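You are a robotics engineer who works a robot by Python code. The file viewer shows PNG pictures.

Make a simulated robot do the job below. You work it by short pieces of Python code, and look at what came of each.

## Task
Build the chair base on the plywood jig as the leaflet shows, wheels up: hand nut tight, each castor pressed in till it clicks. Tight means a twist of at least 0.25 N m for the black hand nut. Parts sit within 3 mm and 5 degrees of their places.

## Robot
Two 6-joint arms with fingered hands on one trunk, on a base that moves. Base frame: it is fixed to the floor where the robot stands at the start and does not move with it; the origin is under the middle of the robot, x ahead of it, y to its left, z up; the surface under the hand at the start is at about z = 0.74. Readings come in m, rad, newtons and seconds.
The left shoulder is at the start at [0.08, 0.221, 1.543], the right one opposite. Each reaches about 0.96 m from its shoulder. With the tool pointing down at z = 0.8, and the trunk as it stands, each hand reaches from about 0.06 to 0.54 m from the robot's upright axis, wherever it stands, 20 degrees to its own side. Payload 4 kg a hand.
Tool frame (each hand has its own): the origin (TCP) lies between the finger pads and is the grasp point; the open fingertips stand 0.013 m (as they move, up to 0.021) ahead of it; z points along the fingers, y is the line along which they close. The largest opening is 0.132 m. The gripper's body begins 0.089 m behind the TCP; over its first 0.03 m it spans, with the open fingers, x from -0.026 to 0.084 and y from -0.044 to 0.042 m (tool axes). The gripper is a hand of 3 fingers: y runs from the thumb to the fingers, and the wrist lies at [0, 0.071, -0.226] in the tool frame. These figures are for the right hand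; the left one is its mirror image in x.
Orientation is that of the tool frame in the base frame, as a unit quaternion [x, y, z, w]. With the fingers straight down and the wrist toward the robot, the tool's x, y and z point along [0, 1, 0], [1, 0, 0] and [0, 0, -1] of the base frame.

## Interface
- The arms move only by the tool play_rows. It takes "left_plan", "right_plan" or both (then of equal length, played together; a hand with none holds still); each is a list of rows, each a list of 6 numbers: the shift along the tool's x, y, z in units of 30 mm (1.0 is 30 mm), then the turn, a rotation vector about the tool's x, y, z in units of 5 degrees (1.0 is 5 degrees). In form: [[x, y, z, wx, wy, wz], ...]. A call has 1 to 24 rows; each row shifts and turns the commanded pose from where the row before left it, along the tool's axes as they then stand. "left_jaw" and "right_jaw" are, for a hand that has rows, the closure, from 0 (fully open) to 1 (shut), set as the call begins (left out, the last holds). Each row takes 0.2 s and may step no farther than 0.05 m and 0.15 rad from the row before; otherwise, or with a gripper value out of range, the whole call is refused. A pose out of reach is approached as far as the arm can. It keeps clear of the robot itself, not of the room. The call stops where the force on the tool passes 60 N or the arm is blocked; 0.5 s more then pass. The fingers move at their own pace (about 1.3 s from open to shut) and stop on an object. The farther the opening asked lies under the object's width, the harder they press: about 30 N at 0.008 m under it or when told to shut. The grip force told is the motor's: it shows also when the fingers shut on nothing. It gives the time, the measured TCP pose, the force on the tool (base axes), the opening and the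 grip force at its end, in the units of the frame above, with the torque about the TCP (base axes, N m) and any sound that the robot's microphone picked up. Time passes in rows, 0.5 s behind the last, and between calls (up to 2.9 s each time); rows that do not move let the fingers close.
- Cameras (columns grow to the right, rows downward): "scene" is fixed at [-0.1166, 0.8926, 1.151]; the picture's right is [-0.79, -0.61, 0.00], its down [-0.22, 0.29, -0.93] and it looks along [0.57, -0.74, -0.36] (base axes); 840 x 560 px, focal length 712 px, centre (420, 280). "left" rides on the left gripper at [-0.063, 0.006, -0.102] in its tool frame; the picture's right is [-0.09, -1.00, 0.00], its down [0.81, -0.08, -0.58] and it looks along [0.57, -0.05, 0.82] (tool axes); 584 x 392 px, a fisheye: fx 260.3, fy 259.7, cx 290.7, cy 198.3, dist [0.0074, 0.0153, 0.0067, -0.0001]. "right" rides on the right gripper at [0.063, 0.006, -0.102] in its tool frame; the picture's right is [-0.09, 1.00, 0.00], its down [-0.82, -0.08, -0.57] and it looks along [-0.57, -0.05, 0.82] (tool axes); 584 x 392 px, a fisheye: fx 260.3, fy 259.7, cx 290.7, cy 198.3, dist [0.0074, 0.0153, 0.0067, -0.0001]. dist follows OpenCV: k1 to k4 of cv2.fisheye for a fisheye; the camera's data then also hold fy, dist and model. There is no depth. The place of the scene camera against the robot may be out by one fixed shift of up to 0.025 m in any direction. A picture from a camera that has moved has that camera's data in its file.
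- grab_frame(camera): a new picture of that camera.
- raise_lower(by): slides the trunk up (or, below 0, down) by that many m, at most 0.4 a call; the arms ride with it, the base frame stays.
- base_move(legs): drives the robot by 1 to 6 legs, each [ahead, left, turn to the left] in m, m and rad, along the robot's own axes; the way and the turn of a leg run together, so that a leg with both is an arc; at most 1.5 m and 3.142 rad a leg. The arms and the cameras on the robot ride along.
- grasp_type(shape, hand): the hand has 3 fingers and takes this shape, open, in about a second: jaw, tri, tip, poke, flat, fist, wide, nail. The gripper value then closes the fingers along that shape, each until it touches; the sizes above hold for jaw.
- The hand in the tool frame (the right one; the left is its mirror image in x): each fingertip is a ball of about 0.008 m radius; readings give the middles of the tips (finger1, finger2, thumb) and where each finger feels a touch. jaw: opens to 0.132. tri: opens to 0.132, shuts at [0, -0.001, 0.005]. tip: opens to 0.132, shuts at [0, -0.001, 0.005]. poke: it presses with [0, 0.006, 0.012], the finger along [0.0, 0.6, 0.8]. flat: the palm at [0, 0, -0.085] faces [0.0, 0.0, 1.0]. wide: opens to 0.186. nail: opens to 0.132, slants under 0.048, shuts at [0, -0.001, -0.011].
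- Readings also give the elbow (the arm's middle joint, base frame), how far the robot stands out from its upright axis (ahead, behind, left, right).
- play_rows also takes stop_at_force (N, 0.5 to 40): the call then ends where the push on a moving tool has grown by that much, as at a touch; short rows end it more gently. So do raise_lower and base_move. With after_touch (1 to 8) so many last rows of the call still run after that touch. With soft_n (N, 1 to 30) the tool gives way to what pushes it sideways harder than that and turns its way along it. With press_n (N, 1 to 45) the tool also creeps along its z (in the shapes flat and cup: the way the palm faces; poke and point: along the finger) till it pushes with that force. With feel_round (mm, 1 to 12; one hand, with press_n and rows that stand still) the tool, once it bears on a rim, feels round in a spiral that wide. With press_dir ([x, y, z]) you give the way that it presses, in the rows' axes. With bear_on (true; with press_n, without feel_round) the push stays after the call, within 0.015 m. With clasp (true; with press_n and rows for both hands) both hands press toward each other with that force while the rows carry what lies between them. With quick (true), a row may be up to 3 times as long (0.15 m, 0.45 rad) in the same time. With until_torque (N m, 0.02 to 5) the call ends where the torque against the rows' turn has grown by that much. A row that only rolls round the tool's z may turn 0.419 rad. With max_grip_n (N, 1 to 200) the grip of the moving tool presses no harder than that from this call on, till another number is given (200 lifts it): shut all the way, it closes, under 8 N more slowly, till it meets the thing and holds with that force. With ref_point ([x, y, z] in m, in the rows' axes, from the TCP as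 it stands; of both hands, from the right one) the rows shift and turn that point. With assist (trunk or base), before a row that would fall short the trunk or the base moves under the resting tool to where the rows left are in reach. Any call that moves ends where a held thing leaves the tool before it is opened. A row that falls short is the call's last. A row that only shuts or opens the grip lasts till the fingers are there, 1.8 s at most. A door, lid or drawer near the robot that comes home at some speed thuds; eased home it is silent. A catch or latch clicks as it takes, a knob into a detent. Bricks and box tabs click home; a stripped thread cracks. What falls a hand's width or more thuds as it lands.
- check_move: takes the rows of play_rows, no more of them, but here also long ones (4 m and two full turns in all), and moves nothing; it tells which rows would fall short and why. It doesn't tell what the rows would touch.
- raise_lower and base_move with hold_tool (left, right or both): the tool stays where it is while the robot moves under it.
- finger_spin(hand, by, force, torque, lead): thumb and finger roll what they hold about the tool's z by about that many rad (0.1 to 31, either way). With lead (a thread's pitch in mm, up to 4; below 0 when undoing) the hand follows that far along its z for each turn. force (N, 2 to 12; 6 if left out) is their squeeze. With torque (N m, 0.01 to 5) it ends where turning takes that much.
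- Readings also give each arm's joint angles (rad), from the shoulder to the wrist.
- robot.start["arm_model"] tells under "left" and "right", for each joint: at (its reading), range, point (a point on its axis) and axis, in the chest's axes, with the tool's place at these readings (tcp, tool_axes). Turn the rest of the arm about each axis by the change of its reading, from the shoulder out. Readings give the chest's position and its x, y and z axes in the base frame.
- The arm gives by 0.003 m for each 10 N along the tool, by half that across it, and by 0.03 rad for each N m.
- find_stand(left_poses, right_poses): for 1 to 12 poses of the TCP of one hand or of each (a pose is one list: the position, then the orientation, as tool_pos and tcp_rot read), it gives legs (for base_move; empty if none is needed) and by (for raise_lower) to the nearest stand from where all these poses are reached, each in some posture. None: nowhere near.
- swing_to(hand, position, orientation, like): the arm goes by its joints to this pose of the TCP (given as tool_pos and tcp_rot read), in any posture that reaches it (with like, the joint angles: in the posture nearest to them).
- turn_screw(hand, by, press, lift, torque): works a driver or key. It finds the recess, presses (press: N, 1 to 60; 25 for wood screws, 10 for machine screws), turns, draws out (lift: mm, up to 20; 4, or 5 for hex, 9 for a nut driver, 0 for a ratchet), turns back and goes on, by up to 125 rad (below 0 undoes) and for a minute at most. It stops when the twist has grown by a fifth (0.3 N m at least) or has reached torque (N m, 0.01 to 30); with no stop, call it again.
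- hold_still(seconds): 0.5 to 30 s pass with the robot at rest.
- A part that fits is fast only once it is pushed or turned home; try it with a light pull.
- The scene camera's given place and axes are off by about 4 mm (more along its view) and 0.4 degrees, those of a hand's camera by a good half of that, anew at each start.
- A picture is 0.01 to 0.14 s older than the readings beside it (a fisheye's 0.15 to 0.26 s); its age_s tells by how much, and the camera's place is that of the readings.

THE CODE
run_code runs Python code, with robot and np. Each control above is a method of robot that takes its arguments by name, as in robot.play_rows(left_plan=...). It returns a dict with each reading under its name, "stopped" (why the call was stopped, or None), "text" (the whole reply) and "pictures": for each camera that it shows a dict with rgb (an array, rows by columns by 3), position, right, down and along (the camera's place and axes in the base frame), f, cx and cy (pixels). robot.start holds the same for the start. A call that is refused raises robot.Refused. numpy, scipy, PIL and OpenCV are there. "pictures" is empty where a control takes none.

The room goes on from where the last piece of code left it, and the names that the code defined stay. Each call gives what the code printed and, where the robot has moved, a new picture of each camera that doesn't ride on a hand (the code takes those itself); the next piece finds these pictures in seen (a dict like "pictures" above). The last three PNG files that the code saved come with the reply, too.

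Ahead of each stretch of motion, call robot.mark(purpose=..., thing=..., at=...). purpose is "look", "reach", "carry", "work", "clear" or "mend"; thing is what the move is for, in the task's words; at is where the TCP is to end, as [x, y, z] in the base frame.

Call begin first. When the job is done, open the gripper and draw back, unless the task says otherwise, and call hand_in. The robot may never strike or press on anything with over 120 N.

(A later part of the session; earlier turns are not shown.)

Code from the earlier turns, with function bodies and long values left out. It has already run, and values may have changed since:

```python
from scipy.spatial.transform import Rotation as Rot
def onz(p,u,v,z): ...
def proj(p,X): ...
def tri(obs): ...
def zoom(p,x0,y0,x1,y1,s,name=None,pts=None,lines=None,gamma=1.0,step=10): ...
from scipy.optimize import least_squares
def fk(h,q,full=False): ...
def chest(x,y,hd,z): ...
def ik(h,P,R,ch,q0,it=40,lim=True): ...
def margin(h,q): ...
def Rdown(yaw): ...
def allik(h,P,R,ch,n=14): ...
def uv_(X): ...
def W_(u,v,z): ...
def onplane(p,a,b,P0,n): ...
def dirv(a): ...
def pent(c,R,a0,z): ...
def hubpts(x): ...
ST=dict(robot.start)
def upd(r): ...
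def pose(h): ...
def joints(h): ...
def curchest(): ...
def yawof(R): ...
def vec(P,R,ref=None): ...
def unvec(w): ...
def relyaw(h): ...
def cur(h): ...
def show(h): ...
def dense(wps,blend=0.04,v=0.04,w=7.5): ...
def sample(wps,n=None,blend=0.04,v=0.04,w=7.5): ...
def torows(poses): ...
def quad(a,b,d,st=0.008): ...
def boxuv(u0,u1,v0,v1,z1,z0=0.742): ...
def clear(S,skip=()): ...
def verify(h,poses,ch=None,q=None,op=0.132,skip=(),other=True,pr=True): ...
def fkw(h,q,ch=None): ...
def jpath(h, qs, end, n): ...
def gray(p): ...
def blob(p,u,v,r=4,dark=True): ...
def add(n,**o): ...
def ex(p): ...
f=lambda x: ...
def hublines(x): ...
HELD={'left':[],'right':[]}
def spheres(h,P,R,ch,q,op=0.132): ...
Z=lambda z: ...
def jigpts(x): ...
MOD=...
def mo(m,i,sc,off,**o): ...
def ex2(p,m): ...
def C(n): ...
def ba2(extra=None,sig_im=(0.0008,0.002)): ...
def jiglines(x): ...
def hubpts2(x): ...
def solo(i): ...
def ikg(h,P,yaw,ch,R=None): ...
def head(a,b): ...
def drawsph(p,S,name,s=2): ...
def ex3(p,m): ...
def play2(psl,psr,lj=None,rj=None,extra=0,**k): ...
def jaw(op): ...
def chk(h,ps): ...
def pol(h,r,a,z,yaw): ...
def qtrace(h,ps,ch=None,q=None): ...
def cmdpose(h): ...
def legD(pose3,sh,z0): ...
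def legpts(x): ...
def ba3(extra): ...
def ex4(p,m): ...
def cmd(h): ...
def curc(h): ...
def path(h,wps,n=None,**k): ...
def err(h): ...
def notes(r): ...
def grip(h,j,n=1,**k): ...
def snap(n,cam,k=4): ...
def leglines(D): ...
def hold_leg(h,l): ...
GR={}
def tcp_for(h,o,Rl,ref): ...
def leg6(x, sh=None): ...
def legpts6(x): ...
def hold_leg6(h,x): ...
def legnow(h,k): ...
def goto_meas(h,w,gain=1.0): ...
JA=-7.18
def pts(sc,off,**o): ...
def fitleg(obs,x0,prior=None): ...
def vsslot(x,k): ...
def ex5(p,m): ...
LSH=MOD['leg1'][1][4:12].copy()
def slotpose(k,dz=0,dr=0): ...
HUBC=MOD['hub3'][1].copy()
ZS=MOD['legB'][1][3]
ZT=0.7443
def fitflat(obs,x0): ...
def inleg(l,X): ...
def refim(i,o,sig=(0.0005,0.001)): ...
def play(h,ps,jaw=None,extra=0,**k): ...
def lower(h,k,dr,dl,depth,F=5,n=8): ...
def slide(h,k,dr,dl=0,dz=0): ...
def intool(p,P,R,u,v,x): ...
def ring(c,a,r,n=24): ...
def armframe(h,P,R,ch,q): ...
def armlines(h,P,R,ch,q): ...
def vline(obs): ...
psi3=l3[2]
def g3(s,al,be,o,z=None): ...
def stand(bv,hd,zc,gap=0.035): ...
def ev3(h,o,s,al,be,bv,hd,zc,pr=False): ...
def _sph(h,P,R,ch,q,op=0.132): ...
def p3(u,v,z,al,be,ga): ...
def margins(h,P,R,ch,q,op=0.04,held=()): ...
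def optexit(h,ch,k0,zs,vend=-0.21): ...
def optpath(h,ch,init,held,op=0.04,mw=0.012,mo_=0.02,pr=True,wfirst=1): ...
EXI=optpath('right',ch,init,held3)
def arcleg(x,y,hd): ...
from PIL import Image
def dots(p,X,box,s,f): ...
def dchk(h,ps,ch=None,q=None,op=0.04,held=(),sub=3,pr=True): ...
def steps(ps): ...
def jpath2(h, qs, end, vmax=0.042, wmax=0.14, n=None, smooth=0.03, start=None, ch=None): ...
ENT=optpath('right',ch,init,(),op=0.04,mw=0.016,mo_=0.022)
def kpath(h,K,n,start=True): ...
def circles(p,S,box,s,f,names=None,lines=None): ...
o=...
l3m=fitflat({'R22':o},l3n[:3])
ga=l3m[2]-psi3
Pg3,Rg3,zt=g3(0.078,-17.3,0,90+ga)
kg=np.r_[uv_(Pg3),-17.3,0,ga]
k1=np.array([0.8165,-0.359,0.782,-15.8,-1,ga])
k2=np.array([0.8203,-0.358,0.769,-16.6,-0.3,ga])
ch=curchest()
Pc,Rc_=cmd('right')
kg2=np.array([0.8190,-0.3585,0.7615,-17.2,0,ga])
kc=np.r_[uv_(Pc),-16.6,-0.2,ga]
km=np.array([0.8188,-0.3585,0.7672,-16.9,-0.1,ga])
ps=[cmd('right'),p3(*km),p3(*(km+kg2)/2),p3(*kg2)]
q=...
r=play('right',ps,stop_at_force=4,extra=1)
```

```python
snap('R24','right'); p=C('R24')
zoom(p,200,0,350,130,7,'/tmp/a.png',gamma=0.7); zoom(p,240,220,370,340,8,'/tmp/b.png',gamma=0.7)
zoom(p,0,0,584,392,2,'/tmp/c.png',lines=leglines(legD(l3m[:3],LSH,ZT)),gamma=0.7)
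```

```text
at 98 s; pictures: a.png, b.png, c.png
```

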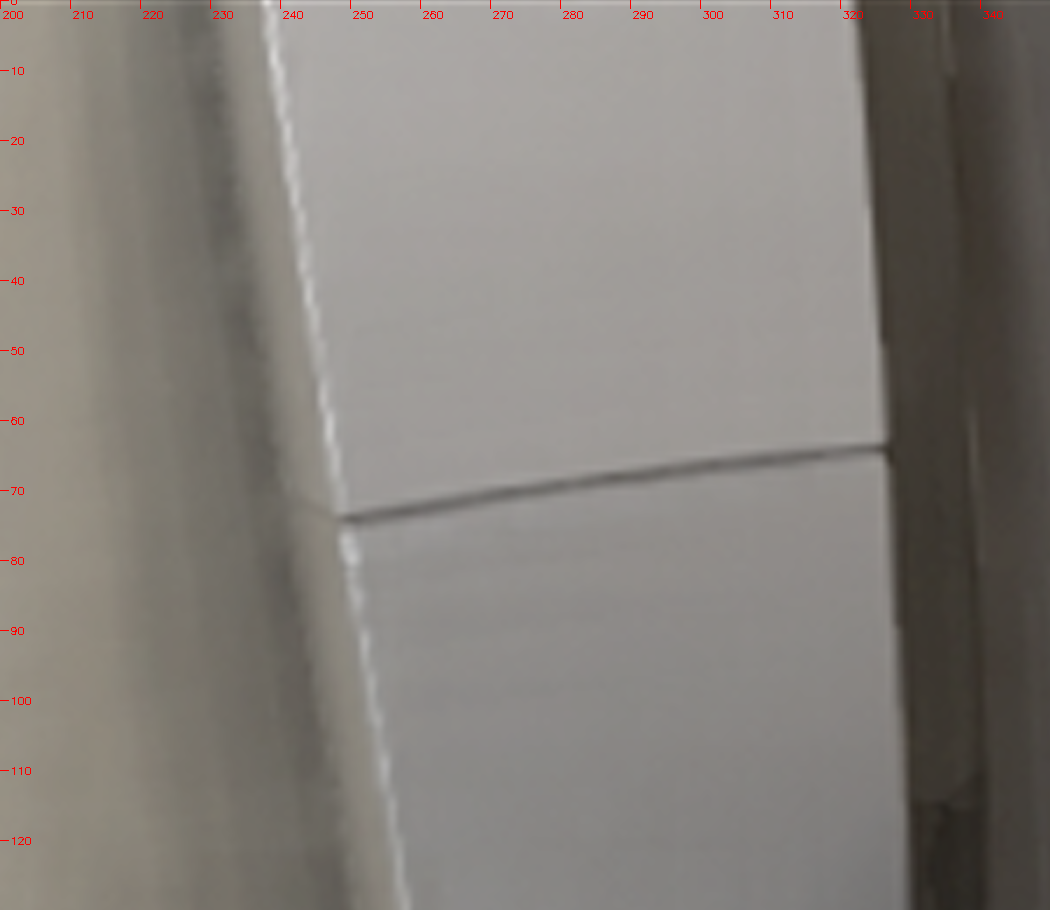

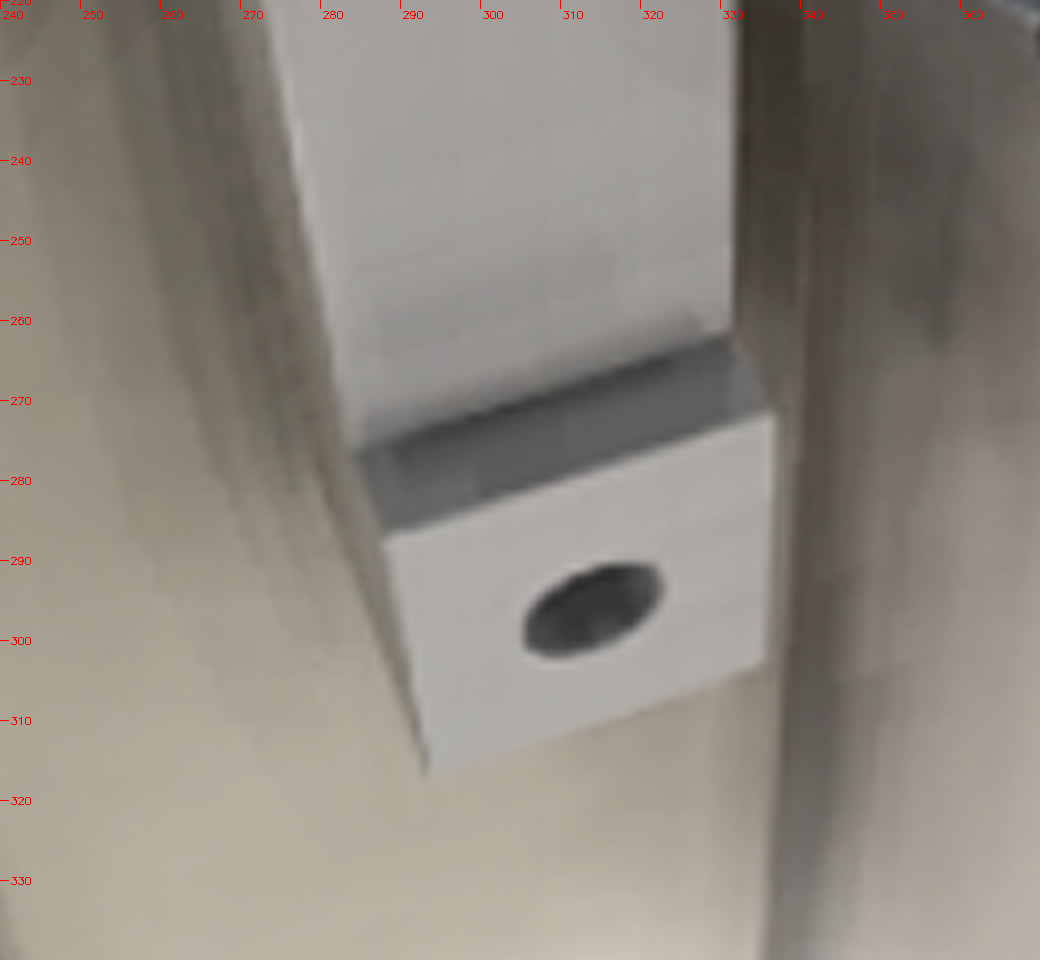

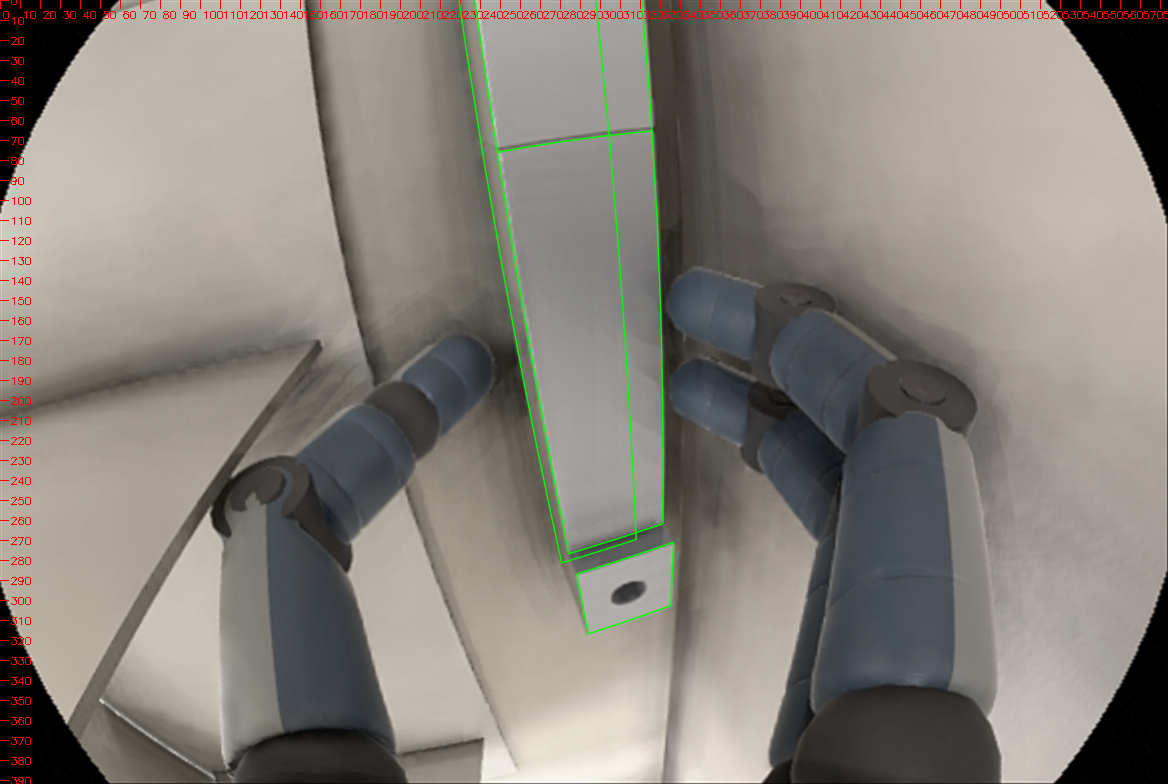

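```python
o={**pts(7,(200,0),sem=(344,520),sep=(888,447)),**pts(8,(240,220),soc=(593,610),stm=(383,539),stp=(776,412),otm=(430,779),otp=(764,662),slm=(355,457),slp=(731,336))}
x6=fitleg({'R24':o},np.r_[l3m[:2],ZT,l3m[2],0,0]); print(uv_(x6[:3]))
x6b=fitleg({'R24':o},np.r_[l3m[:2],ZT,l3m[2],0,0],prior=[1,1,1,10,0.2,0.2]); print(uv_(x6b[:3]))
P,R=pose('right'); Rl=Rot.from_euler('ZYX',[x6b[3],x6b[5],x6b[4]],degrees=True).as_matrix()
print(((np.array(ST['right_fingertips'])@R.T+P-x6b[:3])@Rl*1000).round(1))
```

```text
leg [  0.7843  -0.3734   0.7451 -97.4147  -0.1591  -0.005 ] res [-0.3 -0.   0.2  0.1 -0.1 -0.1  0.6 -0.1 -0.1 -0.5  0.3 -0.  -0.5  0.7 -0.4 -0.   0.2 -0. ]
[ 0.8225 -0.2794  0.7451]
leg [  0.7843  -0.3734   0.7451 -97.4051  -0.0177  -0.0055] res [-0.4 -0.   0.3  0.1 -0.1 -0.1  0.5 -0.1 -0.1 -0.4  0.2 -0.1 -0.4  0.8 -0.4 -0.1  0.3  0.   0.   0.   0.  -0.  -0.1 -0. ]
[ 0.8225 -0.2794  0.7451]
[[ 67.8  26.   22.6]
 [ 90.9  26.5  20.6]
 [ 79.8 -28.1   5.8]]
at 98 s; pictures: none, as the robot has not moved
```

```python
Pc,Rc_=cmd('right'); print(uv_(Pc),vec(Pc,Rc_),ST['right_fingertips'])
kg3=np.array([0.8199,-0.3585,Pc[2]-0.0018,-16.7,0,ga]); q,e,m=margins('right',*p3(*kg3),curchest(),joints('right'),op=0.035); print(q.round(2),m)
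r=play('right',[cmd('right'),p3(*kg3)],jaw=jaw(0.035),extra=1)
print(r.get('right_touch'),r['right_fingertips'],uv_(pose('right')[0]))
if np.linalg.norm(r['right_force'])<8:
    r=grip('right',0.9)
    snap('R25','right'); p=C('R25')
    zoom(p,0,0,584,392,2,'/tmp/c.png',lines=leglines(leg6(x6b)),gamma=0.7)
```

```text
[ 0.8185 -0.3582  0.7631] [  0.7711  -0.4512   0.7631  -7.4639  -2.064  -17.3413] [[0.0116, 0.0282, 0.0042], [-0.0115, 0.0282, 0.0061], [-0.0004, -0.0284, 0.004]]
[ 0.49  0.66  0.21  0.02 -1.28  0.03] {'wall': (np.float64(0.0017027494677893194), 'finger'), 'leaf2': (np.float64(0.009896772396805094), 'thumb'), 'yellow': (np.float64(0.06199999999999999), 'upper'), 'green': (np.float64(0.06199999999999999), 'upper'), 'toolblock': (np.float64(0.06199999999999999), 'upper')}
right P [ 0.7737 -0.4518  0.7611] yaw -7.45 tilt [ -2.06 -16.64] F [-1.6, -0.4, 2.0] T [0.0, -0.04, -0.02] w 0.0335 g 0.0 q [ 0.5   0.6   0.35  0.02 -1.35  0.03]
  meas-cmd mm [ 1.2 -0.1 -0.2] deg [-0.2  -0.11 -0.06]
  joint err mrad [ 1.0871e+06  1.2080e+12 -2.5317e+12  6.6682e+09  1.3234e+12 -2.3257e+10] last moves [   1.  103. -210.   -1.   95.   -5.]
[[0.0121, 0.0588, -0.0413], [-0.0114, 0.0587, -0.0414], [0.0004, -0.0273, 0.0139]] [[0.012, 0.0245, 0.0054], [-0.0123, 0.0246, 0.0045], [0.0009, -0.025, 0.0042]] [ 0.8211 -0.3584  0.7611]
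right P [ 0.7743 -0.4517  0.7605] yaw -7.54 tilt [ -2.06 -16.49] F [-0.2, 0.2, 0.6] T [-0.03, 0.0, -0.05] w 0.028 g 30.0 q [ 0.5   0.6   0.34  0.02 -1.35  0.03]
  tips [[0.0115, 0.0214, 0.0052], [-0.0124, 0.0206, 0.0048], [0.0008, -0.0204, 0.0033]] touch [[0.0117, 0.0164, 0.0044], [-0.0118, 0.0162, 0.0036], [0.0008, -0.0147, 0.004]]
at 100 s; pictures: scene, c.png
```

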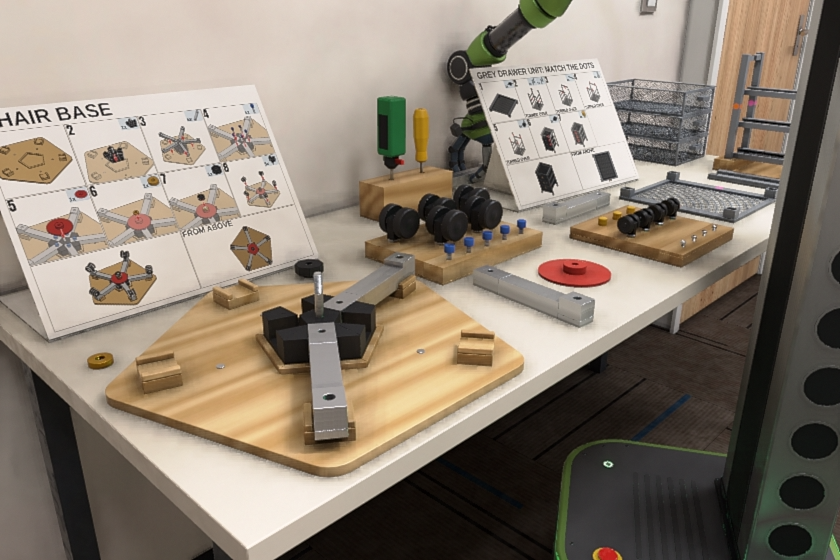

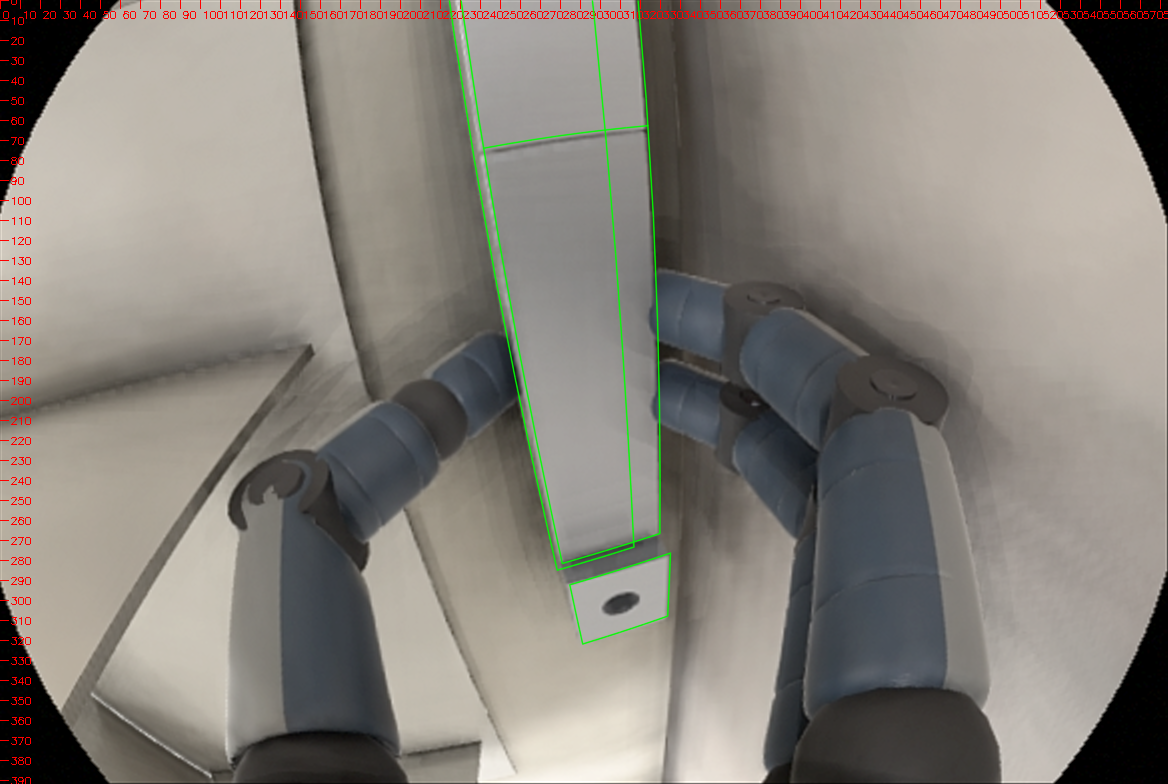

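```python
x3=x6b.copy(); x3[2]=0.7447; x3[:2]+=0.0004*dirv(x3[3])[:2]
hold_leg6('right',x3)
def heldsph(h):
    t,Rg=GR[h]; S=[]
    for s in np.linspace(-0.0105,0.165,12):
        for y in(-.005,.005):
            for z in ((0.01,0.0145) if s<0.135 else (0.01,0.0225)): S.append((t+Rg@[s,y,z],0.0135))
    return S
HELD['right']=heldsph('right'); ch=curchest()
Pc,Rc_=cmd('right'); kk=np.r_[uv_(Pc),-16.7,0,ga]; print(kk)
init=EXI.copy(); init[0]=kk; init[1:4,1]-=0.004; init[:,0]-=np.r_[0,np.full(len(init)-1,0.002)]
KEYS=('wall','leaf2','yellow','green','toolblock')
EX2=optpath('right',ch,init,HELD['right'],op=0.028,mw=0.012,mo_=0.018)
```

```text
[  0.8199  -0.3585   0.7613 -16.7      0.      -0.601 ]
[  0.82   -0.359   0.761 -16.7     0.     -0.601] [ 0.49  0.61  0.32  0.02 -1.34  0.03] {'wall': (3, 'finger'), 'leaf2': (10, 'fore1')}
[  0.813  -0.361   0.786 -15.408  -1.347  -0.723] [ 0.51  0.46  0.68  0.03 -1.57  0.  ] {'wall': (7, 'wrist'), 'leaf2': (12, 'fore1')}
[  0.806  -0.364   0.805 -14.949  -2.13   -0.884] [ 0.52  0.4   0.85  0.04 -1.69 -0.01] {'wall': (12, 'wrist'), 'leaf2': (19, 'fore1')}
[  0.806  -0.348   0.82  -14.863  -3.359  -2.173] [ 0.5   0.37  0.93  0.08 -1.74  0.02] {'wall': (12, 'wrist'), 'leaf2': (26, 'hand')}
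[  0.808  -0.316   0.828 -15.95   -5.029  -5.242] [ 0.46  0.36  0.98  0.15 -1.75  0.1 ] {'wall': (13, 'wrist'), 'leaf2': (20, 'palm'), 'toolblock': (20, 'held')}
[  0.811  -0.28    0.834 -16.203  -5.407  -9.293] [ 0.4   0.37  0.98  0.23 -1.74  0.21] {'wall': (10, 'finger'), 'leaf2': (16, 'palm'), 'toolblock': (17, 'held')}
[  0.811  -0.233   0.849 -17.058  -0.232  -9.878] [ 0.27  0.38  1.01  0.21 -1.74  0.4 ] {'wall': (11, 'finger'), 'leaf2': (17, 'hand'), 'yellow': (17, 'cam'), 'toolblock': (20, 'held')}
[  0.81   -0.213   0.864 -18.257   0.495  -5.881] [ 0.21  0.37  1.07  0.17 -1.78  0.41] {'wall': (14, 'finger'), 'leaf2': (28, 'palm'), 'yellow': (18, 'cam')}
[  0.809  -0.205   0.885 -19.389   0.449  -2.423] [ 0.19  0.35  1.16  0.14 -1.85  0.39] {'wall': (16, 'finger'), 'leaf2': (27, 'palm'), 'yellow': (22, 'held'), 'green': (27, 'held')}
[  0.812  -0.195   0.913 -21.661   0.496  -1.12 ] [ 0.16  0.34  1.27  0.12 -1.9   0.41] {'wall': (16, 'finger'), 'yellow': (23, 'held'), 'green': (20, 'held')}
[  0.813  -0.186   0.944 -25.158   0.694  -1.563] [ 0.13  0.31  1.39  0.11 -1.94  0.45] {'wall': (16, 'finger'), 'yellow': (23, 'thumb'), 'green': (18, 'held')}
[  0.815  -0.165   0.974 -29.89    0.679  -2.391] [ 0.08  0.29  1.5   0.1  -1.94  0.51] {'wall': (17, 'finger'), 'yellow': (27, 'thumb'), 'green': (18, 'held')}
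[  0.811  -0.142   1.004 -34.867  -0.131  -2.261] [ 0.02  0.27  1.6   0.07 -1.93  0.55] {'wall': (24, 'finger'), 'green': (25, 'held')}
[  0.769  -0.134   1.014 -37.625  -1.265  -2.124] [-0.04  0.16  1.77  0.06 -1.94  0.6 ] {'green': (23, 'held')}
at 100 s; pictures: none, as the robot has not moved
```

```python
def feas(h,P,R,ch,dz=(0,0.11)):
    out=9; y=yawof(R)
    for d in dz:
        q,e,rel=ikg(h,P+Z(d),y,ch,R)
        if e>1e-3: return -1,q
        m=min(margin(h,q),(q[2]-0.27),q[1]+0.15)
        out=min(out,m)
    return out,q
def legpose(l,s,o,z=0.7635): return np.r_[np.array(l[:2])+s*dirv(l[2])[:2],z],Rdown(l[2]+o)
def slotTCP(k,o,s=0.082): return np.r_[(HUBC[:2]+(0.0431+s)*dirv(JA+72*k)[:2]),ZS+0.0192],Rdown(JA+72*k+o)
l1=MOD['leg1'][1]; l2=MOD['leg2'][1]; print(l1,l2)
def l3at(k):
    t,Rg=GR['right']; o,Rl=slotpose(k); R=Rl@Rg.T; return o-R@t,R
res=[]
import time; t0=time.time()
for hd in(-20,0,20):
  for bv in(0.0,0.1,0.2):
    for gap in(0.035,0.12):
      for zc in(1.3,1.42,1.5,1.56):
        c_,bu=stand(bv,hd,zc,gap); F={}
        for k in(0,1,3): F['L3',k]=feas('right',*l3at(k),c_)[0]
        for o in(90,-90):
            f2=feas('right',*legpose(l2,0.082,o),c_,(0,0.13))[0]
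            for k in(0,1,3): F['L2',k,o]=min(f2,feas('right',*slotTCP(k,o),c_)[0]) if f2>0 else -1
            for h in('left','right'):
                f1=feas(h,*legpose(l1,0.082,o),c_,(0,0.10))[0]
                for k in(0,1,3): F['L1',k,o,h]=min(f1,feas(h,*slotTCP(k,o),c_)[0]) if f1>0 else -1
        res.append((hd,bv,gap,zc,round(bu,3),F))
print(time.time()-t0)
import itertools
best=[]
for hd,bv,gap,zc,bu,F in res:
    for a,b,c in itertools.permutations((0,1,3)):
        m3=F['L3',a]; m2=max((F['L2',b,o],o) for o in(90,-90)); m1=max((F['L1',c,o,h],o,h) for o in(90,-90) for h in('left','right'))
        best.append((round(min(m3,m2[0],m1[0]),2),hd,bv,bu,zc,(a,round(m3,2)),(b,round(m2[0],2),m2[1]),(c,round(m1[0],2),m1[1:])))
best.sort(key=lambda x:-x[0])
for b in best[:20]: print(b)
```

```text
[  0.3951   0.0511 168.0014   0.7442   0.0148   0.0245   0.0324   0.0205   0.0303   0.1395   0.1572   0.1751] [ 0.4528 -0.4599 82.8663  0.7443  0.0148  0.0245  0.0324  0.0205  0.0303  0.1395  0.1572  0.1751]
11.882290601730347
(np.float64(-0.01), 20, 0.2, np.float64(0.082), 1.42, (3, np.float64(-0.01)), (1, np.float64(0.2), 90), (0, np.float64(0.07), (-90, 'left')))
(np.float64(-0.12), 20, 0.2, np.float64(0.082), 1.42, (1, np.float64(0.27)), (3, np.float64(-0.12), 90), (0, np.float64(0.07), (-90, 'left')))
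(np.float64(-0.15), 20, 0.2, np.float64(0.082), 1.3, (1, np.float64(-0.01)), (3, np.float64(-0.09), 90), (0, np.float64(-0.15), (-90, 'left')))
(np.float64(-0.15), 20, 0.2, np.float64(0.082), 1.3, (3, np.float64(-0.01)), (1, np.float64(0.03), 90), (0, np.float64(-0.15), (-90, 'left')))
(np.float64(-0.22), 20, 0.2, np.float64(0.167), 1.56, (0, np.float64(0.15)), (3, np.float64(-0.12), -90), (1, np.float64(-0.22), (90, 'left')))
(np.float64(-0.22), 20, 0.2, np.float64(0.167), 1.56, (3, np.float64(-0.02)), (0, np.float64(0.12), -90), (1, np.float64(-0.22), (90, 'left')))
(np.float64(-0.25), 20, 0.2, np.float64(0.082), 1.5, (0, np.float64(0.05)), (3, np.float64(-0.12), 90), (1, np.float64(-0.25), (-90, 'left')))
(np.float64(-0.39), 20, 0.2, np.float64(0.082), 1.42, (0, np.float64(-0.17)), (1, np.float64(0.2), 90), (3, np.float64(-0.39), (-90, 'left')))
(np.float64(-0.39), 20, 0.2, np.float64(0.082), 1.42, (1, np.float64(0.27)), (0, np.float64(-0.3), 90), (3, np.float64(-0.39), (-90, 'left')))
(np.float64(-0.45), 20, 0.2, np.float64(0.082), 1.42, (0, np.float64(-0.17)), (3, np.float64(-0.12), 90), (1, np.float64(-0.45), (-90, 'left')))
(np.float64(-0.45), 20, 0.2, np.float64(0.082), 1.42, (3, np.float64(-0.01)), (0, np.float64(-0.3), 90), (1, np.float64(-0.45), (-90, 'left')))
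(np.float64(-0.47), 20, 0.2, np.float64(0.082), 1.3, (0, np.float64(-0.47)), (1, np.float64(0.03), 90), (3, np.float64(-0.39), (-90, 'left')))
(np.float64(-0.56), 20, 0.2, np.float64(0.082), 1.3, (1, np.float64(-0.01)), (0, np.float64(-0.56), 90), (3, np.float64(-0.39), (-90, 'left')))
(np.float64(-0.72), 20, 0.2, np.float64(0.082), 1.3, (0, np.float64(-0.47)), (3, np.float64(-0.09), 90), (1, np.float64(-0.72), (-90, 'left')))
(np.float64(-0.72), 20, 0.2, np.float64(0.082), 1.3, (3, np.float64(-0.01)), (0, np.float64(-0.56), 90), (1, np.float64(-0.72), (-90, 'left')))
(-1, -20, 0.0, np.float64(0.167), 1.3, (0, -1), (1, -1, 90), (3, -1, (90, 'right')))
(-1, -20, 0.0, np.float64(0.167), 1.3, (0, -1), (3, -1, 90), (1, -1, (90, 'right')))
(-1, -20, 0.0, np.float64(0.167), 1.3, (1, -1), (0, -1, 90), (3, -1, (90, 'right')))
(-1, -20, 0.0, np.float64(0.167), 1.3, (1, -1), (3, -1, 90), (0, -1, (90, 'right')))
(-1, -20, 0.0, np.float64(0.167), 1.3, (3, np.float64(0.18)), (0, -1, 90), (1, -1, (90, 'right')))
at 100 s; pictures: none, as the robot has not moved
```

```python
def feas(h,P,R,ch,dz=(0,0.11)):
    out=9; y=yawof(R)
    for d in dz:
        q,e,rel=ikg(h,P+Z(d),y,ch,R)
        if e>1e-3: return -1,q
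        m=min(margin(h,q),(q[2]-0.27),(q[1]+0.2) if q[0]>0.3 else 9)
        out=min(out,m)
    return out,q
ZC=(1.26,1.32,1.38,1.44,1.5,1.54,1.58)
def table(bv,hd,gap,tasks):
    print('--- hd',hd,'bv',bv,'gap',gap,'bu %.3f'%stand(bv,hd,1.4,gap)[1],ZC)
    for n,(h,(P,R),dz) in tasks.items():
        row=[feas(h,P,R,stand(bv,hd,zc,gap)[0],dz)[0] for zc in ZC]
        if max(row)>0.02: print('  %-18s'%n,' '.join('%5.2f'%x if x>-1 else '  -  ' for x in row),' rel %d'%ikg(h,P,yawof(R),stand(bv,hd,1.4,gap)[0],R)[2])
T={}
for k in(0,1,3): T['L3>%d'%k]=('right',l3at(k),(0,0.09))
for o in(90,-90):
    T['L2 %d'%o]=('right',legpose(l2,0.082,o),(0,0.13))
    for h in('left','right'): T['L1 %d %s'%(o,h)]=(h,legpose(l1,0.082,o),(0,0.08))
for o in(90,-90):
    for h in('left','right'):
        for k in(0,1,3): T['s%d %d %s'%(k,o,h)]=(h,slotTCP(k,o),(0,0.09))
for a in[(0.11,0,0.12),(0.18,0,0.05),(0.12,15,0.08),(0.2,20,0.1)]: table(*a,T)
```

```text
--- hd 0 bv 0.11 gap 0.12 bu 0.126 (1.26, 1.32, 1.38, 1.44, 1.5, 1.54, 1.58)
  L3>1                0.17   -     -     -     -     -     -    rel 91
  L3>3                0.05  0.20  0.35  0.51  0.51  0.51  0.05  rel -132
  L2 90               0.06  0.02  0.01  0.02  0.01  0.02  0.04  rel -145
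  L1 90 left         -0.79 -0.64 -0.47 -0.31 -0.15 -0.03  0.08  rel -29
  L1 90 right        -0.06  0.09  0.25  0.42  0.54  0.60  0.69  rel -159
  L1 -90 left        -0.03  0.11  0.27  0.44  0.64  0.69  0.73  rel 150
  L1 -90 right       -0.86 -0.70 -0.52 -0.35 -0.18 -0.07  0.05  rel 20
  s0 90 left         -0.38 -0.27 -0.15 -0.02  0.12  0.13  0.16  rel 76
  s3 90 left         -0.71 -0.53 -0.36 -0.20 -0.05  0.05  0.14  rel -55
  s3 90 right         0.20  0.35  0.49  0.63  0.63  0.63  0.44  rel -132
  s0 -90 left        -0.13  0.00  0.14  0.28  0.41  0.50  0.59  rel -103
  s1 -90 left        -0.57 -0.46 -0.33 -0.20 -0.05  0.05  0.14  rel -57
  s0 -90 right        0.38  0.43  0.50  0.49   -     -     -    rel -148
--- hd 0 bv 0.18 gap 0.05 bu 0.196 (1.26, 1.32, 1.38, 1.44, 1.5, 1.54, 1.58)
  L3>0               -0.51 -0.37 -0.22 -0.06  0.12   -     -    rel 28
  L3>1               -0.01  0.12  0.26 -0.01   -     -     -    rel 87
  L3>3               -0.01  0.17  0.34  0.37  0.37  0.37  0.37  rel -140
  L2 90               0.07  0.05  0.04  0.05  0.04  0.05  0.07  rel -130
  L1 90 left         -0.89 -0.72 -0.55 -0.37 -0.20 -0.08  0.05  rel -11
  L1 90 right        -0.21 -0.04  0.13  0.21  0.26  0.31  0.38  rel -172
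  L1 -90 left         0.06  0.11  0.14  0.18  0.23  0.27  0.32  rel 168
  L1 -90 right       -0.91 -0.70 -0.50 -0.33 -0.16 -0.05  0.07  rel 7
  s0 90 left         -0.32 -0.19 -0.05  0.08  0.22  0.31  0.40  rel 88
  s3 90 left         -0.94 -0.69 -0.49 -0.31 -0.15 -0.04  0.06  rel 16
  s1 90 right         0.01  0.12  0.24   -     -     -     -    rel 87
  s3 90 right         0.20  0.35  0.47  0.49  0.49  0.49  0.49  rel -140
  s0 -90 left        -0.29 -0.16 -0.02  0.12  0.25  0.34  0.43  rel -91
  s0 -90 right        0.30  0.35  0.41  0.48  0.56  0.51   -    rel -151
  s1 -90 right        0.05  0.16  0.28   -     -     -     -    rel -92
  s3 -90 right       -0.70 -0.59 -0.46 -0.31 -0.16 -0.05  0.08  rel 39
--- hd 15 bv 0.12 gap 0.08 bu 0.133 (1.26, 1.32, 1.38, 1.44, 1.5, 1.54, 1.58)
  L3>1                0.06  0.19  0.16   -     -     -     -    rel 87
  L3>3                0.02  0.19  0.35  0.52  0.59  0.62  0.51  rel -139
  L2 90               0.02 -0.01 -0.02 -0.01 -0.02 -0.01  0.01  rel -134
  L1 90 left         -0.71 -0.57 -0.42 -0.27 -0.11  0.01  0.12  rel -37
  L1 90 right        -0.16 -0.01  0.12  0.15  0.20  0.24  0.29  rel -172
  L2 -90             -0.68 -0.58 -0.46 -0.32 -0.17 -0.07  0.04  rel 45
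  L1 -90 left         0.09  0.21  0.36  0.53  0.72  0.77  0.77  rel 142
  L1 -90 right       -0.93 -0.72 -0.53 -0.35 -0.18 -0.07  0.05  rel 7
  s0 90 left         -0.30 -0.19 -0.07  0.06  0.19  0.28  0.38  rel 81
  s1 90 left          0.03 -0.02 -0.04 -0.03 -0.04 -0.02  0.00  rel 130
  s3 90 left         -0.75 -0.60 -0.44 -0.27 -0.12 -0.02  0.08  rel -46
  s1 90 right         0.08  0.19   -     -     -     -     -    rel 87
  s3 90 right         0.21  0.38  0.53  0.69  0.76  0.76  0.71  rel -140
  s0 -90 left        -0.14 -0.02  0.11  0.24  0.37  0.46  0.55  rel -98
  s1 -90 left        -0.63 -0.52 -0.40 -0.26 -0.11 -0.01  0.10  rel -49
  s3 -90 left        -0.26 -0.11  0.06  0.23  0.42  0.46  0.50  rel 133
  s0 -90 right        0.30  0.35  0.40  0.47  0.55  0.22   -    rel -152
  s1 -90 right        0.12  0.23   -     -     -     -     -    rel -92
--- hd 20 bv 0.2 gap 0.1 bu 0.102 (1.26, 1.32, 1.38, 1.44, 1.5, 1.54, 1.58)
  L3>0               -0.54 -0.39 -0.24 -0.08  0.09  0.21   -    rel 34
  L3>1               -0.07  0.06  0.20  0.35  0.07   -     -    rel 91
  L3>3               -0.06  0.13  0.31  0.48  0.65  0.69  0.73  rel -135
  L2 90               0.10  0.22  0.21  0.22  0.21  0.22  0.24  rel -127
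  L1 90 left         -0.64 -0.51 -0.37 -0.22 -0.05  0.07   -    rel -37
  L1 90 right        -0.24 -0.07  0.11  0.24  0.31  0.36  0.42  rel -151
  L1 -90 left         0.32  0.45  0.58  0.64  0.64  0.64  0.62  rel 142
  L1 -90 right       -0.79 -0.59 -0.40 -0.24 -0.08  0.03  0.13  rel 28
  s0 90 left         -0.15 -0.04  0.08  0.21  0.34  0.44  0.32  rel 93
  s1 90 left          0.17  0.27  0.40  0.55  0.69  0.75  0.83  rel 146
  s1 90 right        -0.03  0.08  0.19  0.32   -     -     -    rel 91
  s3 90 right         0.11  0.22  0.34  0.50  0.67  0.80  0.90  rel -136
  s0 -90 left        -0.21 -0.10  0.02  0.14  0.28  0.37  0.24  rel -86
  s1 -90 left        -0.76 -0.65 -0.51 -0.36 -0.20 -0.09  0.03  rel -33
  s3 -90 left        -0.16 -0.03  0.13  0.29  0.48  0.59  0.62  rel 152
  s0 -90 right        0.30  0.44  0.51  0.59  0.67  0.69  0.39  rel -145
  s1 -90 right       -0.06  0.04  0.16  0.29   -     -     -    rel -88
  s3 -90 right       -0.69 -0.59 -0.46 -0.31 -0.16 -0.05  0.06  rel 43
at 100 s; pictures: none, as the robot has not moved
```

```python
out=[]
for hd in(5,10,15,20,25):
  for bv in(0.12,0.16,0.2):
    for gap in(0.04,0.07,0.1,0.13):
      for zc in(1.50,1.53,1.56):
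        c_,bu=stand(bv,hd,zc,gap)
        m=[feas('right',*l3at(0),c_,(0,0.06))[0]]
        if m[0]<0: continue
        m+=[feas('right',*legpose(l2,0.082,90),c_,(0,0.13))[0],feas('right',*slotTCP(3,90),c_,(0,0.09))[0],feas('left',*legpose(l1,0.082,90),c_,(0,0.05))[0],feas('left',*slotTCP(1,90),c_,(0,0.09))[0]]
        out.append((round(min(m),2),hd,bv,round(bu,3),zc,np.round(m,2)))
out.sort(key=lambda x:-x[0])
for o_ in out[:25]: print(o_)
Image.fromarray(np.concatenate([C('S10')['rgb'][330:560],C('S11')['rgb'][330:560],C('S0')['rgb'][330:560]],0)).save('/tmp/a.png')
```

```text
(np.float64(0.18), 20, 0.2, np.float64(0.072), 1.53, array([0.32, 0.26, 0.79, 0.18, 0.7 ]))
(np.float64(0.18), 25, 0.2, np.float64(0.09), 1.53, array([0.26, 0.24, 0.73, 0.18, 0.7 ]))
(np.float64(0.17), 15, 0.2, np.float64(0.143), 1.56, array([0.19, 0.17, 0.78, 0.18, 0.8 ]))
(np.float64(0.16), 20, 0.2, np.float64(0.162), 1.56, array([0.32, 0.16, 0.75, 0.18, 0.8 ]))
(np.float64(0.16), 20, 0.2, np.float64(0.132), 1.56, array([0.34, 0.19, 0.85, 0.16, 0.84]))
(np.float64(0.16), 25, 0.2, np.float64(0.15), 1.56, array([0.31, 0.19, 0.79, 0.16, 0.84]))
(np.float64(0.15), 25, 0.16, np.float64(0.09), 1.53, array([0.3 , 0.15, 0.82, 0.16, 0.81]))
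(np.float64(0.14), 15, 0.2, np.float64(0.083), 1.53, array([0.17, 0.24, 0.8 , 0.14, 0.74]))
(np.float64(0.14), 20, 0.2, np.float64(0.102), 1.53, array([0.28, 0.21, 0.76, 0.14, 0.74]))
(np.float64(0.14), 25, 0.2, np.float64(0.12), 1.53, array([0.23, 0.21, 0.72, 0.14, 0.74]))
(np.float64(0.12), 25, 0.2, np.float64(0.06), 1.5, array([0.2 , 0.28, 0.66, 0.12, 0.62]))
(np.float64(0.11), 25, 0.16, np.float64(0.12), 1.53, array([0.27, 0.11, 0.8 , 0.12, 0.85]))
(np.float64(0.1), 15, 0.2, np.float64(0.113), 1.53, array([0.3 , 0.19, 0.79, 0.1 , 0.75]))
(np.float64(0.1), 20, 0.16, np.float64(0.102), 1.53, array([0.1 , 0.12, 0.85, 0.12, 0.85]))
(np.float64(0.1), 20, 0.2, np.float64(0.132), 1.53, array([0.25, 0.18, 0.75, 0.1 , 0.75]))
(np.float64(0.1), 25, 0.16, np.float64(0.06), 1.5, array([0.24, 0.19, 0.74, 0.1 , 0.72]))
(np.float64(0.1), 25, 0.2, np.float64(0.15), 1.53, array([0.21, 0.18, 0.71, 0.1 , 0.76]))
(np.float64(0.09), 25, 0.16, np.float64(0.15), 1.56, array([0.27, 0.09, 0.77, 0.19, 0.9 ]))
(np.float64(0.08), 20, 0.16, np.float64(0.132), 1.53, array([0.29, 0.08, 0.82, 0.08, 0.8 ]))
(np.float64(0.08), 20, 0.2, np.float64(0.072), 1.5, array([0.22, 0.25, 0.69, 0.08, 0.65]))
(np.float64(0.08), 25, 0.16, np.float64(0.15), 1.53, array([0.24, 0.08, 0.71, 0.09, 0.8 ]))
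(np.float64(0.08), 25, 0.2, np.float64(0.09), 1.5, array([0.17, 0.24, 0.64, 0.08, 0.65]))
(np.float64(0.07), 15, 0.2, np.float64(0.143), 1.53, array([0.26, 0.15, 0.77, 0.07, 0.7 ]))
(np.float64(0.07), 20, 0.2, np.float64(0.162), 1.53, array([0.22, 0.15, 0.74, 0.07, 0.7 ]))
(np.float64(0.06), 20, 0.16, np.float64(0.072), 1.5, array([0.26, 0.16, 0.75, 0.06, 0.76]))
at 100 s; pictures: a.png
```

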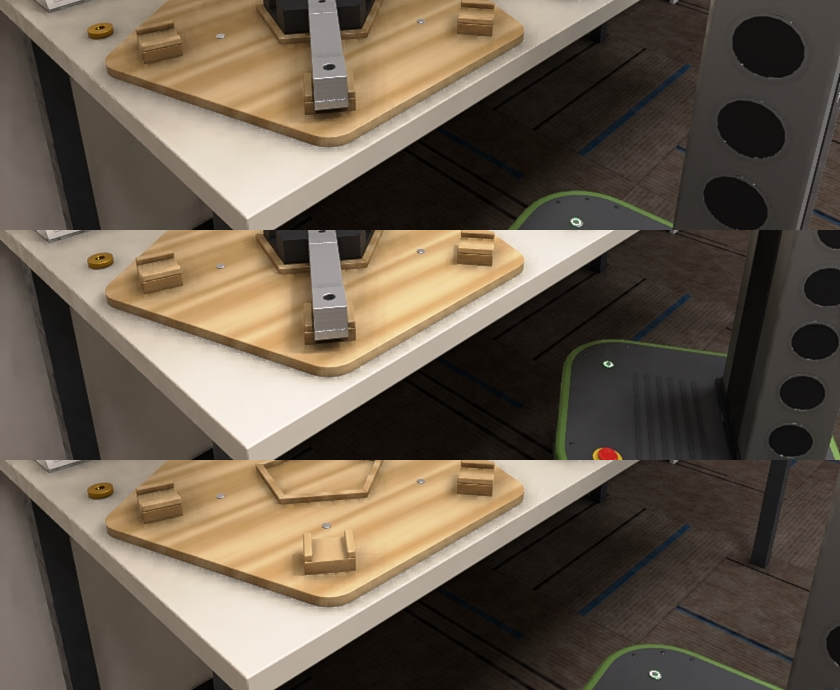

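```python
B={'S10':((576,552),(0.1006,0.1022,0.002)),'S11':((608,464),(0.1156,-0.2375,0.403)),'S0':((655,544),(0,0,0))}
def toW(b,x): return np.r_[b[:2],0]+Rot.from_euler('z',b[2]).apply(x)
s=least_squares(lambda x:np.concatenate([proj(C(i),toW(b,x)[None])[0]-uv for i,(uv,b) in B.items()]),[0.2,-0.2,0.2]); print(s.x,s.fun.round(1))
zb=s.x[2]; b=B['S11'][1]
for uv in[(556,555),(558,490),(563,458),(578,443),(605,439),(720,452)]:
    X=onz(C('S11'),*uv,zb); print(Rot.from_euler('z',-b[2]).apply(X-np.r_[b[:2],0]).round(3))
print('table leg near',[uv_(onz(C('S11'),*uv,z)).round(3) for uv,z in[((213,447),0.70),((225,455),0.70)]])
```

```text
[ 0.1523 -0.1419  0.2555] [-0.   0.2 -0.  -0.1  0.  -0.1]
[0.237 0.144 0.256]
[ 0.246 -0.032  0.256]
[ 0.243 -0.139  0.256]
[ 0.215 -0.201  0.256]
[ 0.159 -0.231  0.256]
[-0.076 -0.243  0.256]
table leg near [array([0.379, 0.568, 0.7  ]), array([0.357, 0.567, 0.7  ])]
at 100 s; pictures: none, as the robot has not moved
```

```python
snap('L1','left'); zoom(C('L1'),0,0,584,392,2,'/tmp/a.png'); zoom(C('L0'),0,0,584,392,2,'/tmp/b.png'); print(C('L1')['position'],C('L1')['along'])
p=C('R20')
for uv in[(316,291),(187,256),(350,304),(250,275)]: print(uv,onz(p,*uv,0).round(2))
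```

```text
[0.2764 0.6801 1.4396] [-0.1706  0.969  -0.1787]
(316, 291) [-0.45  1.56  0.  ]
(187, 256) [0.62 1.56 0.  ]
(350, 304) [-0.84  1.65  0.  ]
(250, 275) [0.11 1.56 0.  ]
at 100 s; pictures: a.png, b.png
```

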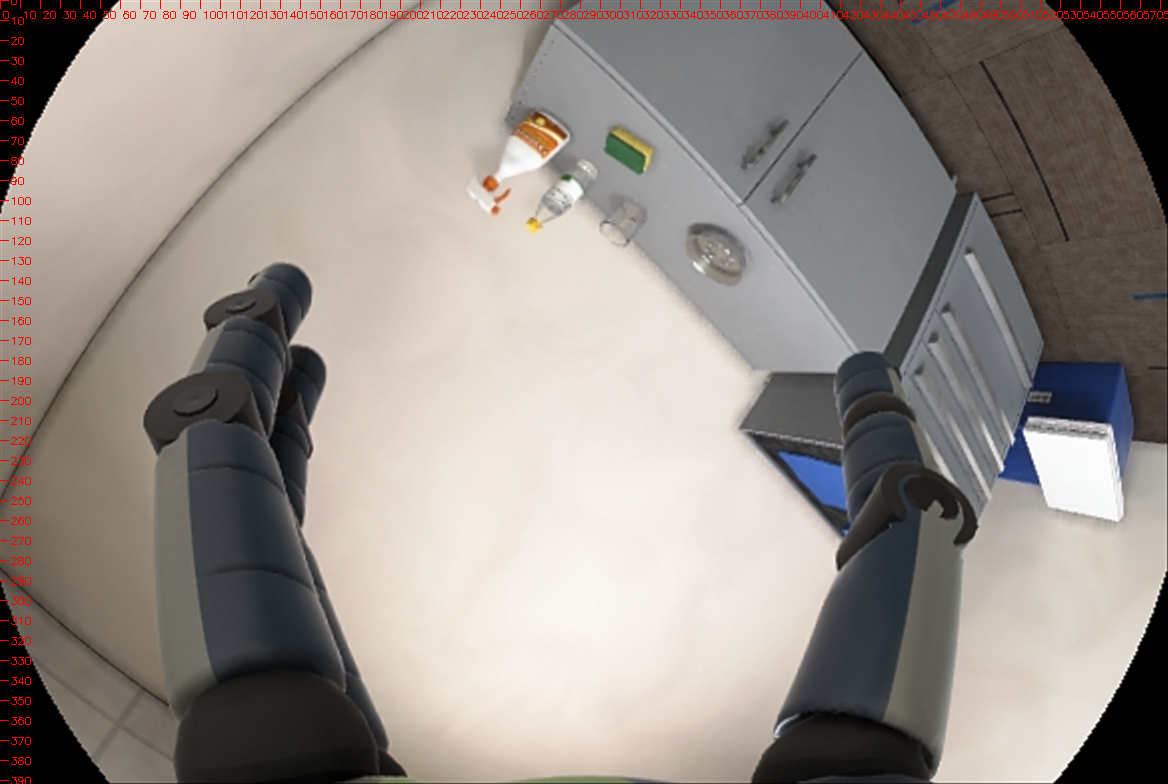

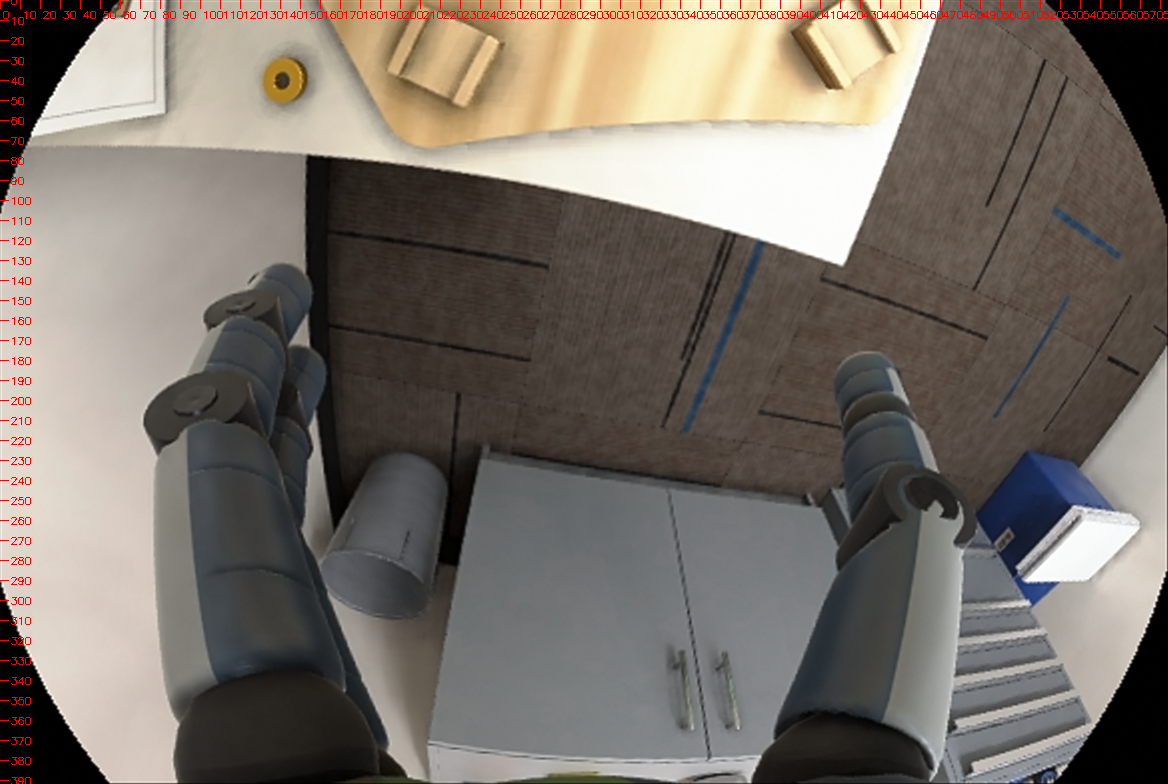

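```python
Ps0,Rs0=l3at(0)
robot.mark(purpose='carry',thing='leg',at=[float(x) for x in Ps0.round(3)])
K=[EX2[0],(0.8165,-0.3595,0.772,-16.1,-0.6,-0.65),EX2[1],EX2[2],EX2[3]]
ps=kpath('right',K,8); steps(ps); b=dchk('right',ps,op=0.028,held=HELD['right'])
r=play('right',ps,extra=1); print(r.get('right_touch'))
snap('R26','right'); snap('S15','scene')
def legworld(h):
    P,R=pose(h); t,Rg=GR[h]; a=Rot.from_matrix(R@Rg).as_euler('ZYX',degrees=True); return np.r_[P+R@t,a[0],a[2],a[1]]
zoom(C('R26'),0,0,584,392,2,'/tmp/c.png',lines=leglines(leg6(legworld('right'))),gamma=0.7)
zoom(C('S15'),380,60,530,210,6,'/tmp/b.png',lines=leglines(leg6(legworld('right'))))
```

```text
max step 0.011 m 0.013 rad
{'wall': (np.float64(0.0035), 'finger', 1), 'leaf2': (np.float64(0.0078), 'fore1', 1), 'yellow': (np.float64(0.062), 'upper', 8), 'green': (np.float64(0.062), 'upper', 8), 'toolblock': (np.float64(0.0454), 'held', 8)}
right P [ 0.7597 -0.4392  0.8192] yaw -8.51 tilt [  1.4  -15.18] F [0.3, -0.7, -1.9] T [0.03, 0.03, -0.03] w 0.028 g 29.8 q [ 0.51  0.37  0.94  0.08 -1.75  0.02]
  meas-cmd mm [ 0.2  0.1 -0.5] deg [-0.12 -0.24 -0.04]
  joint err mrad [-1.8  0.3 -1.8 -1.4  2.8  5.1] last moves [-20. -25.  85.  41. -61.  30.]
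[[0.0121, 0.0158, 0.0044], [-0.0128, 0.0163, 0.0031], [-0.0002, -0.0157, 0.0041]]
at 102 s; pictures: scene, c.png, b.png
```

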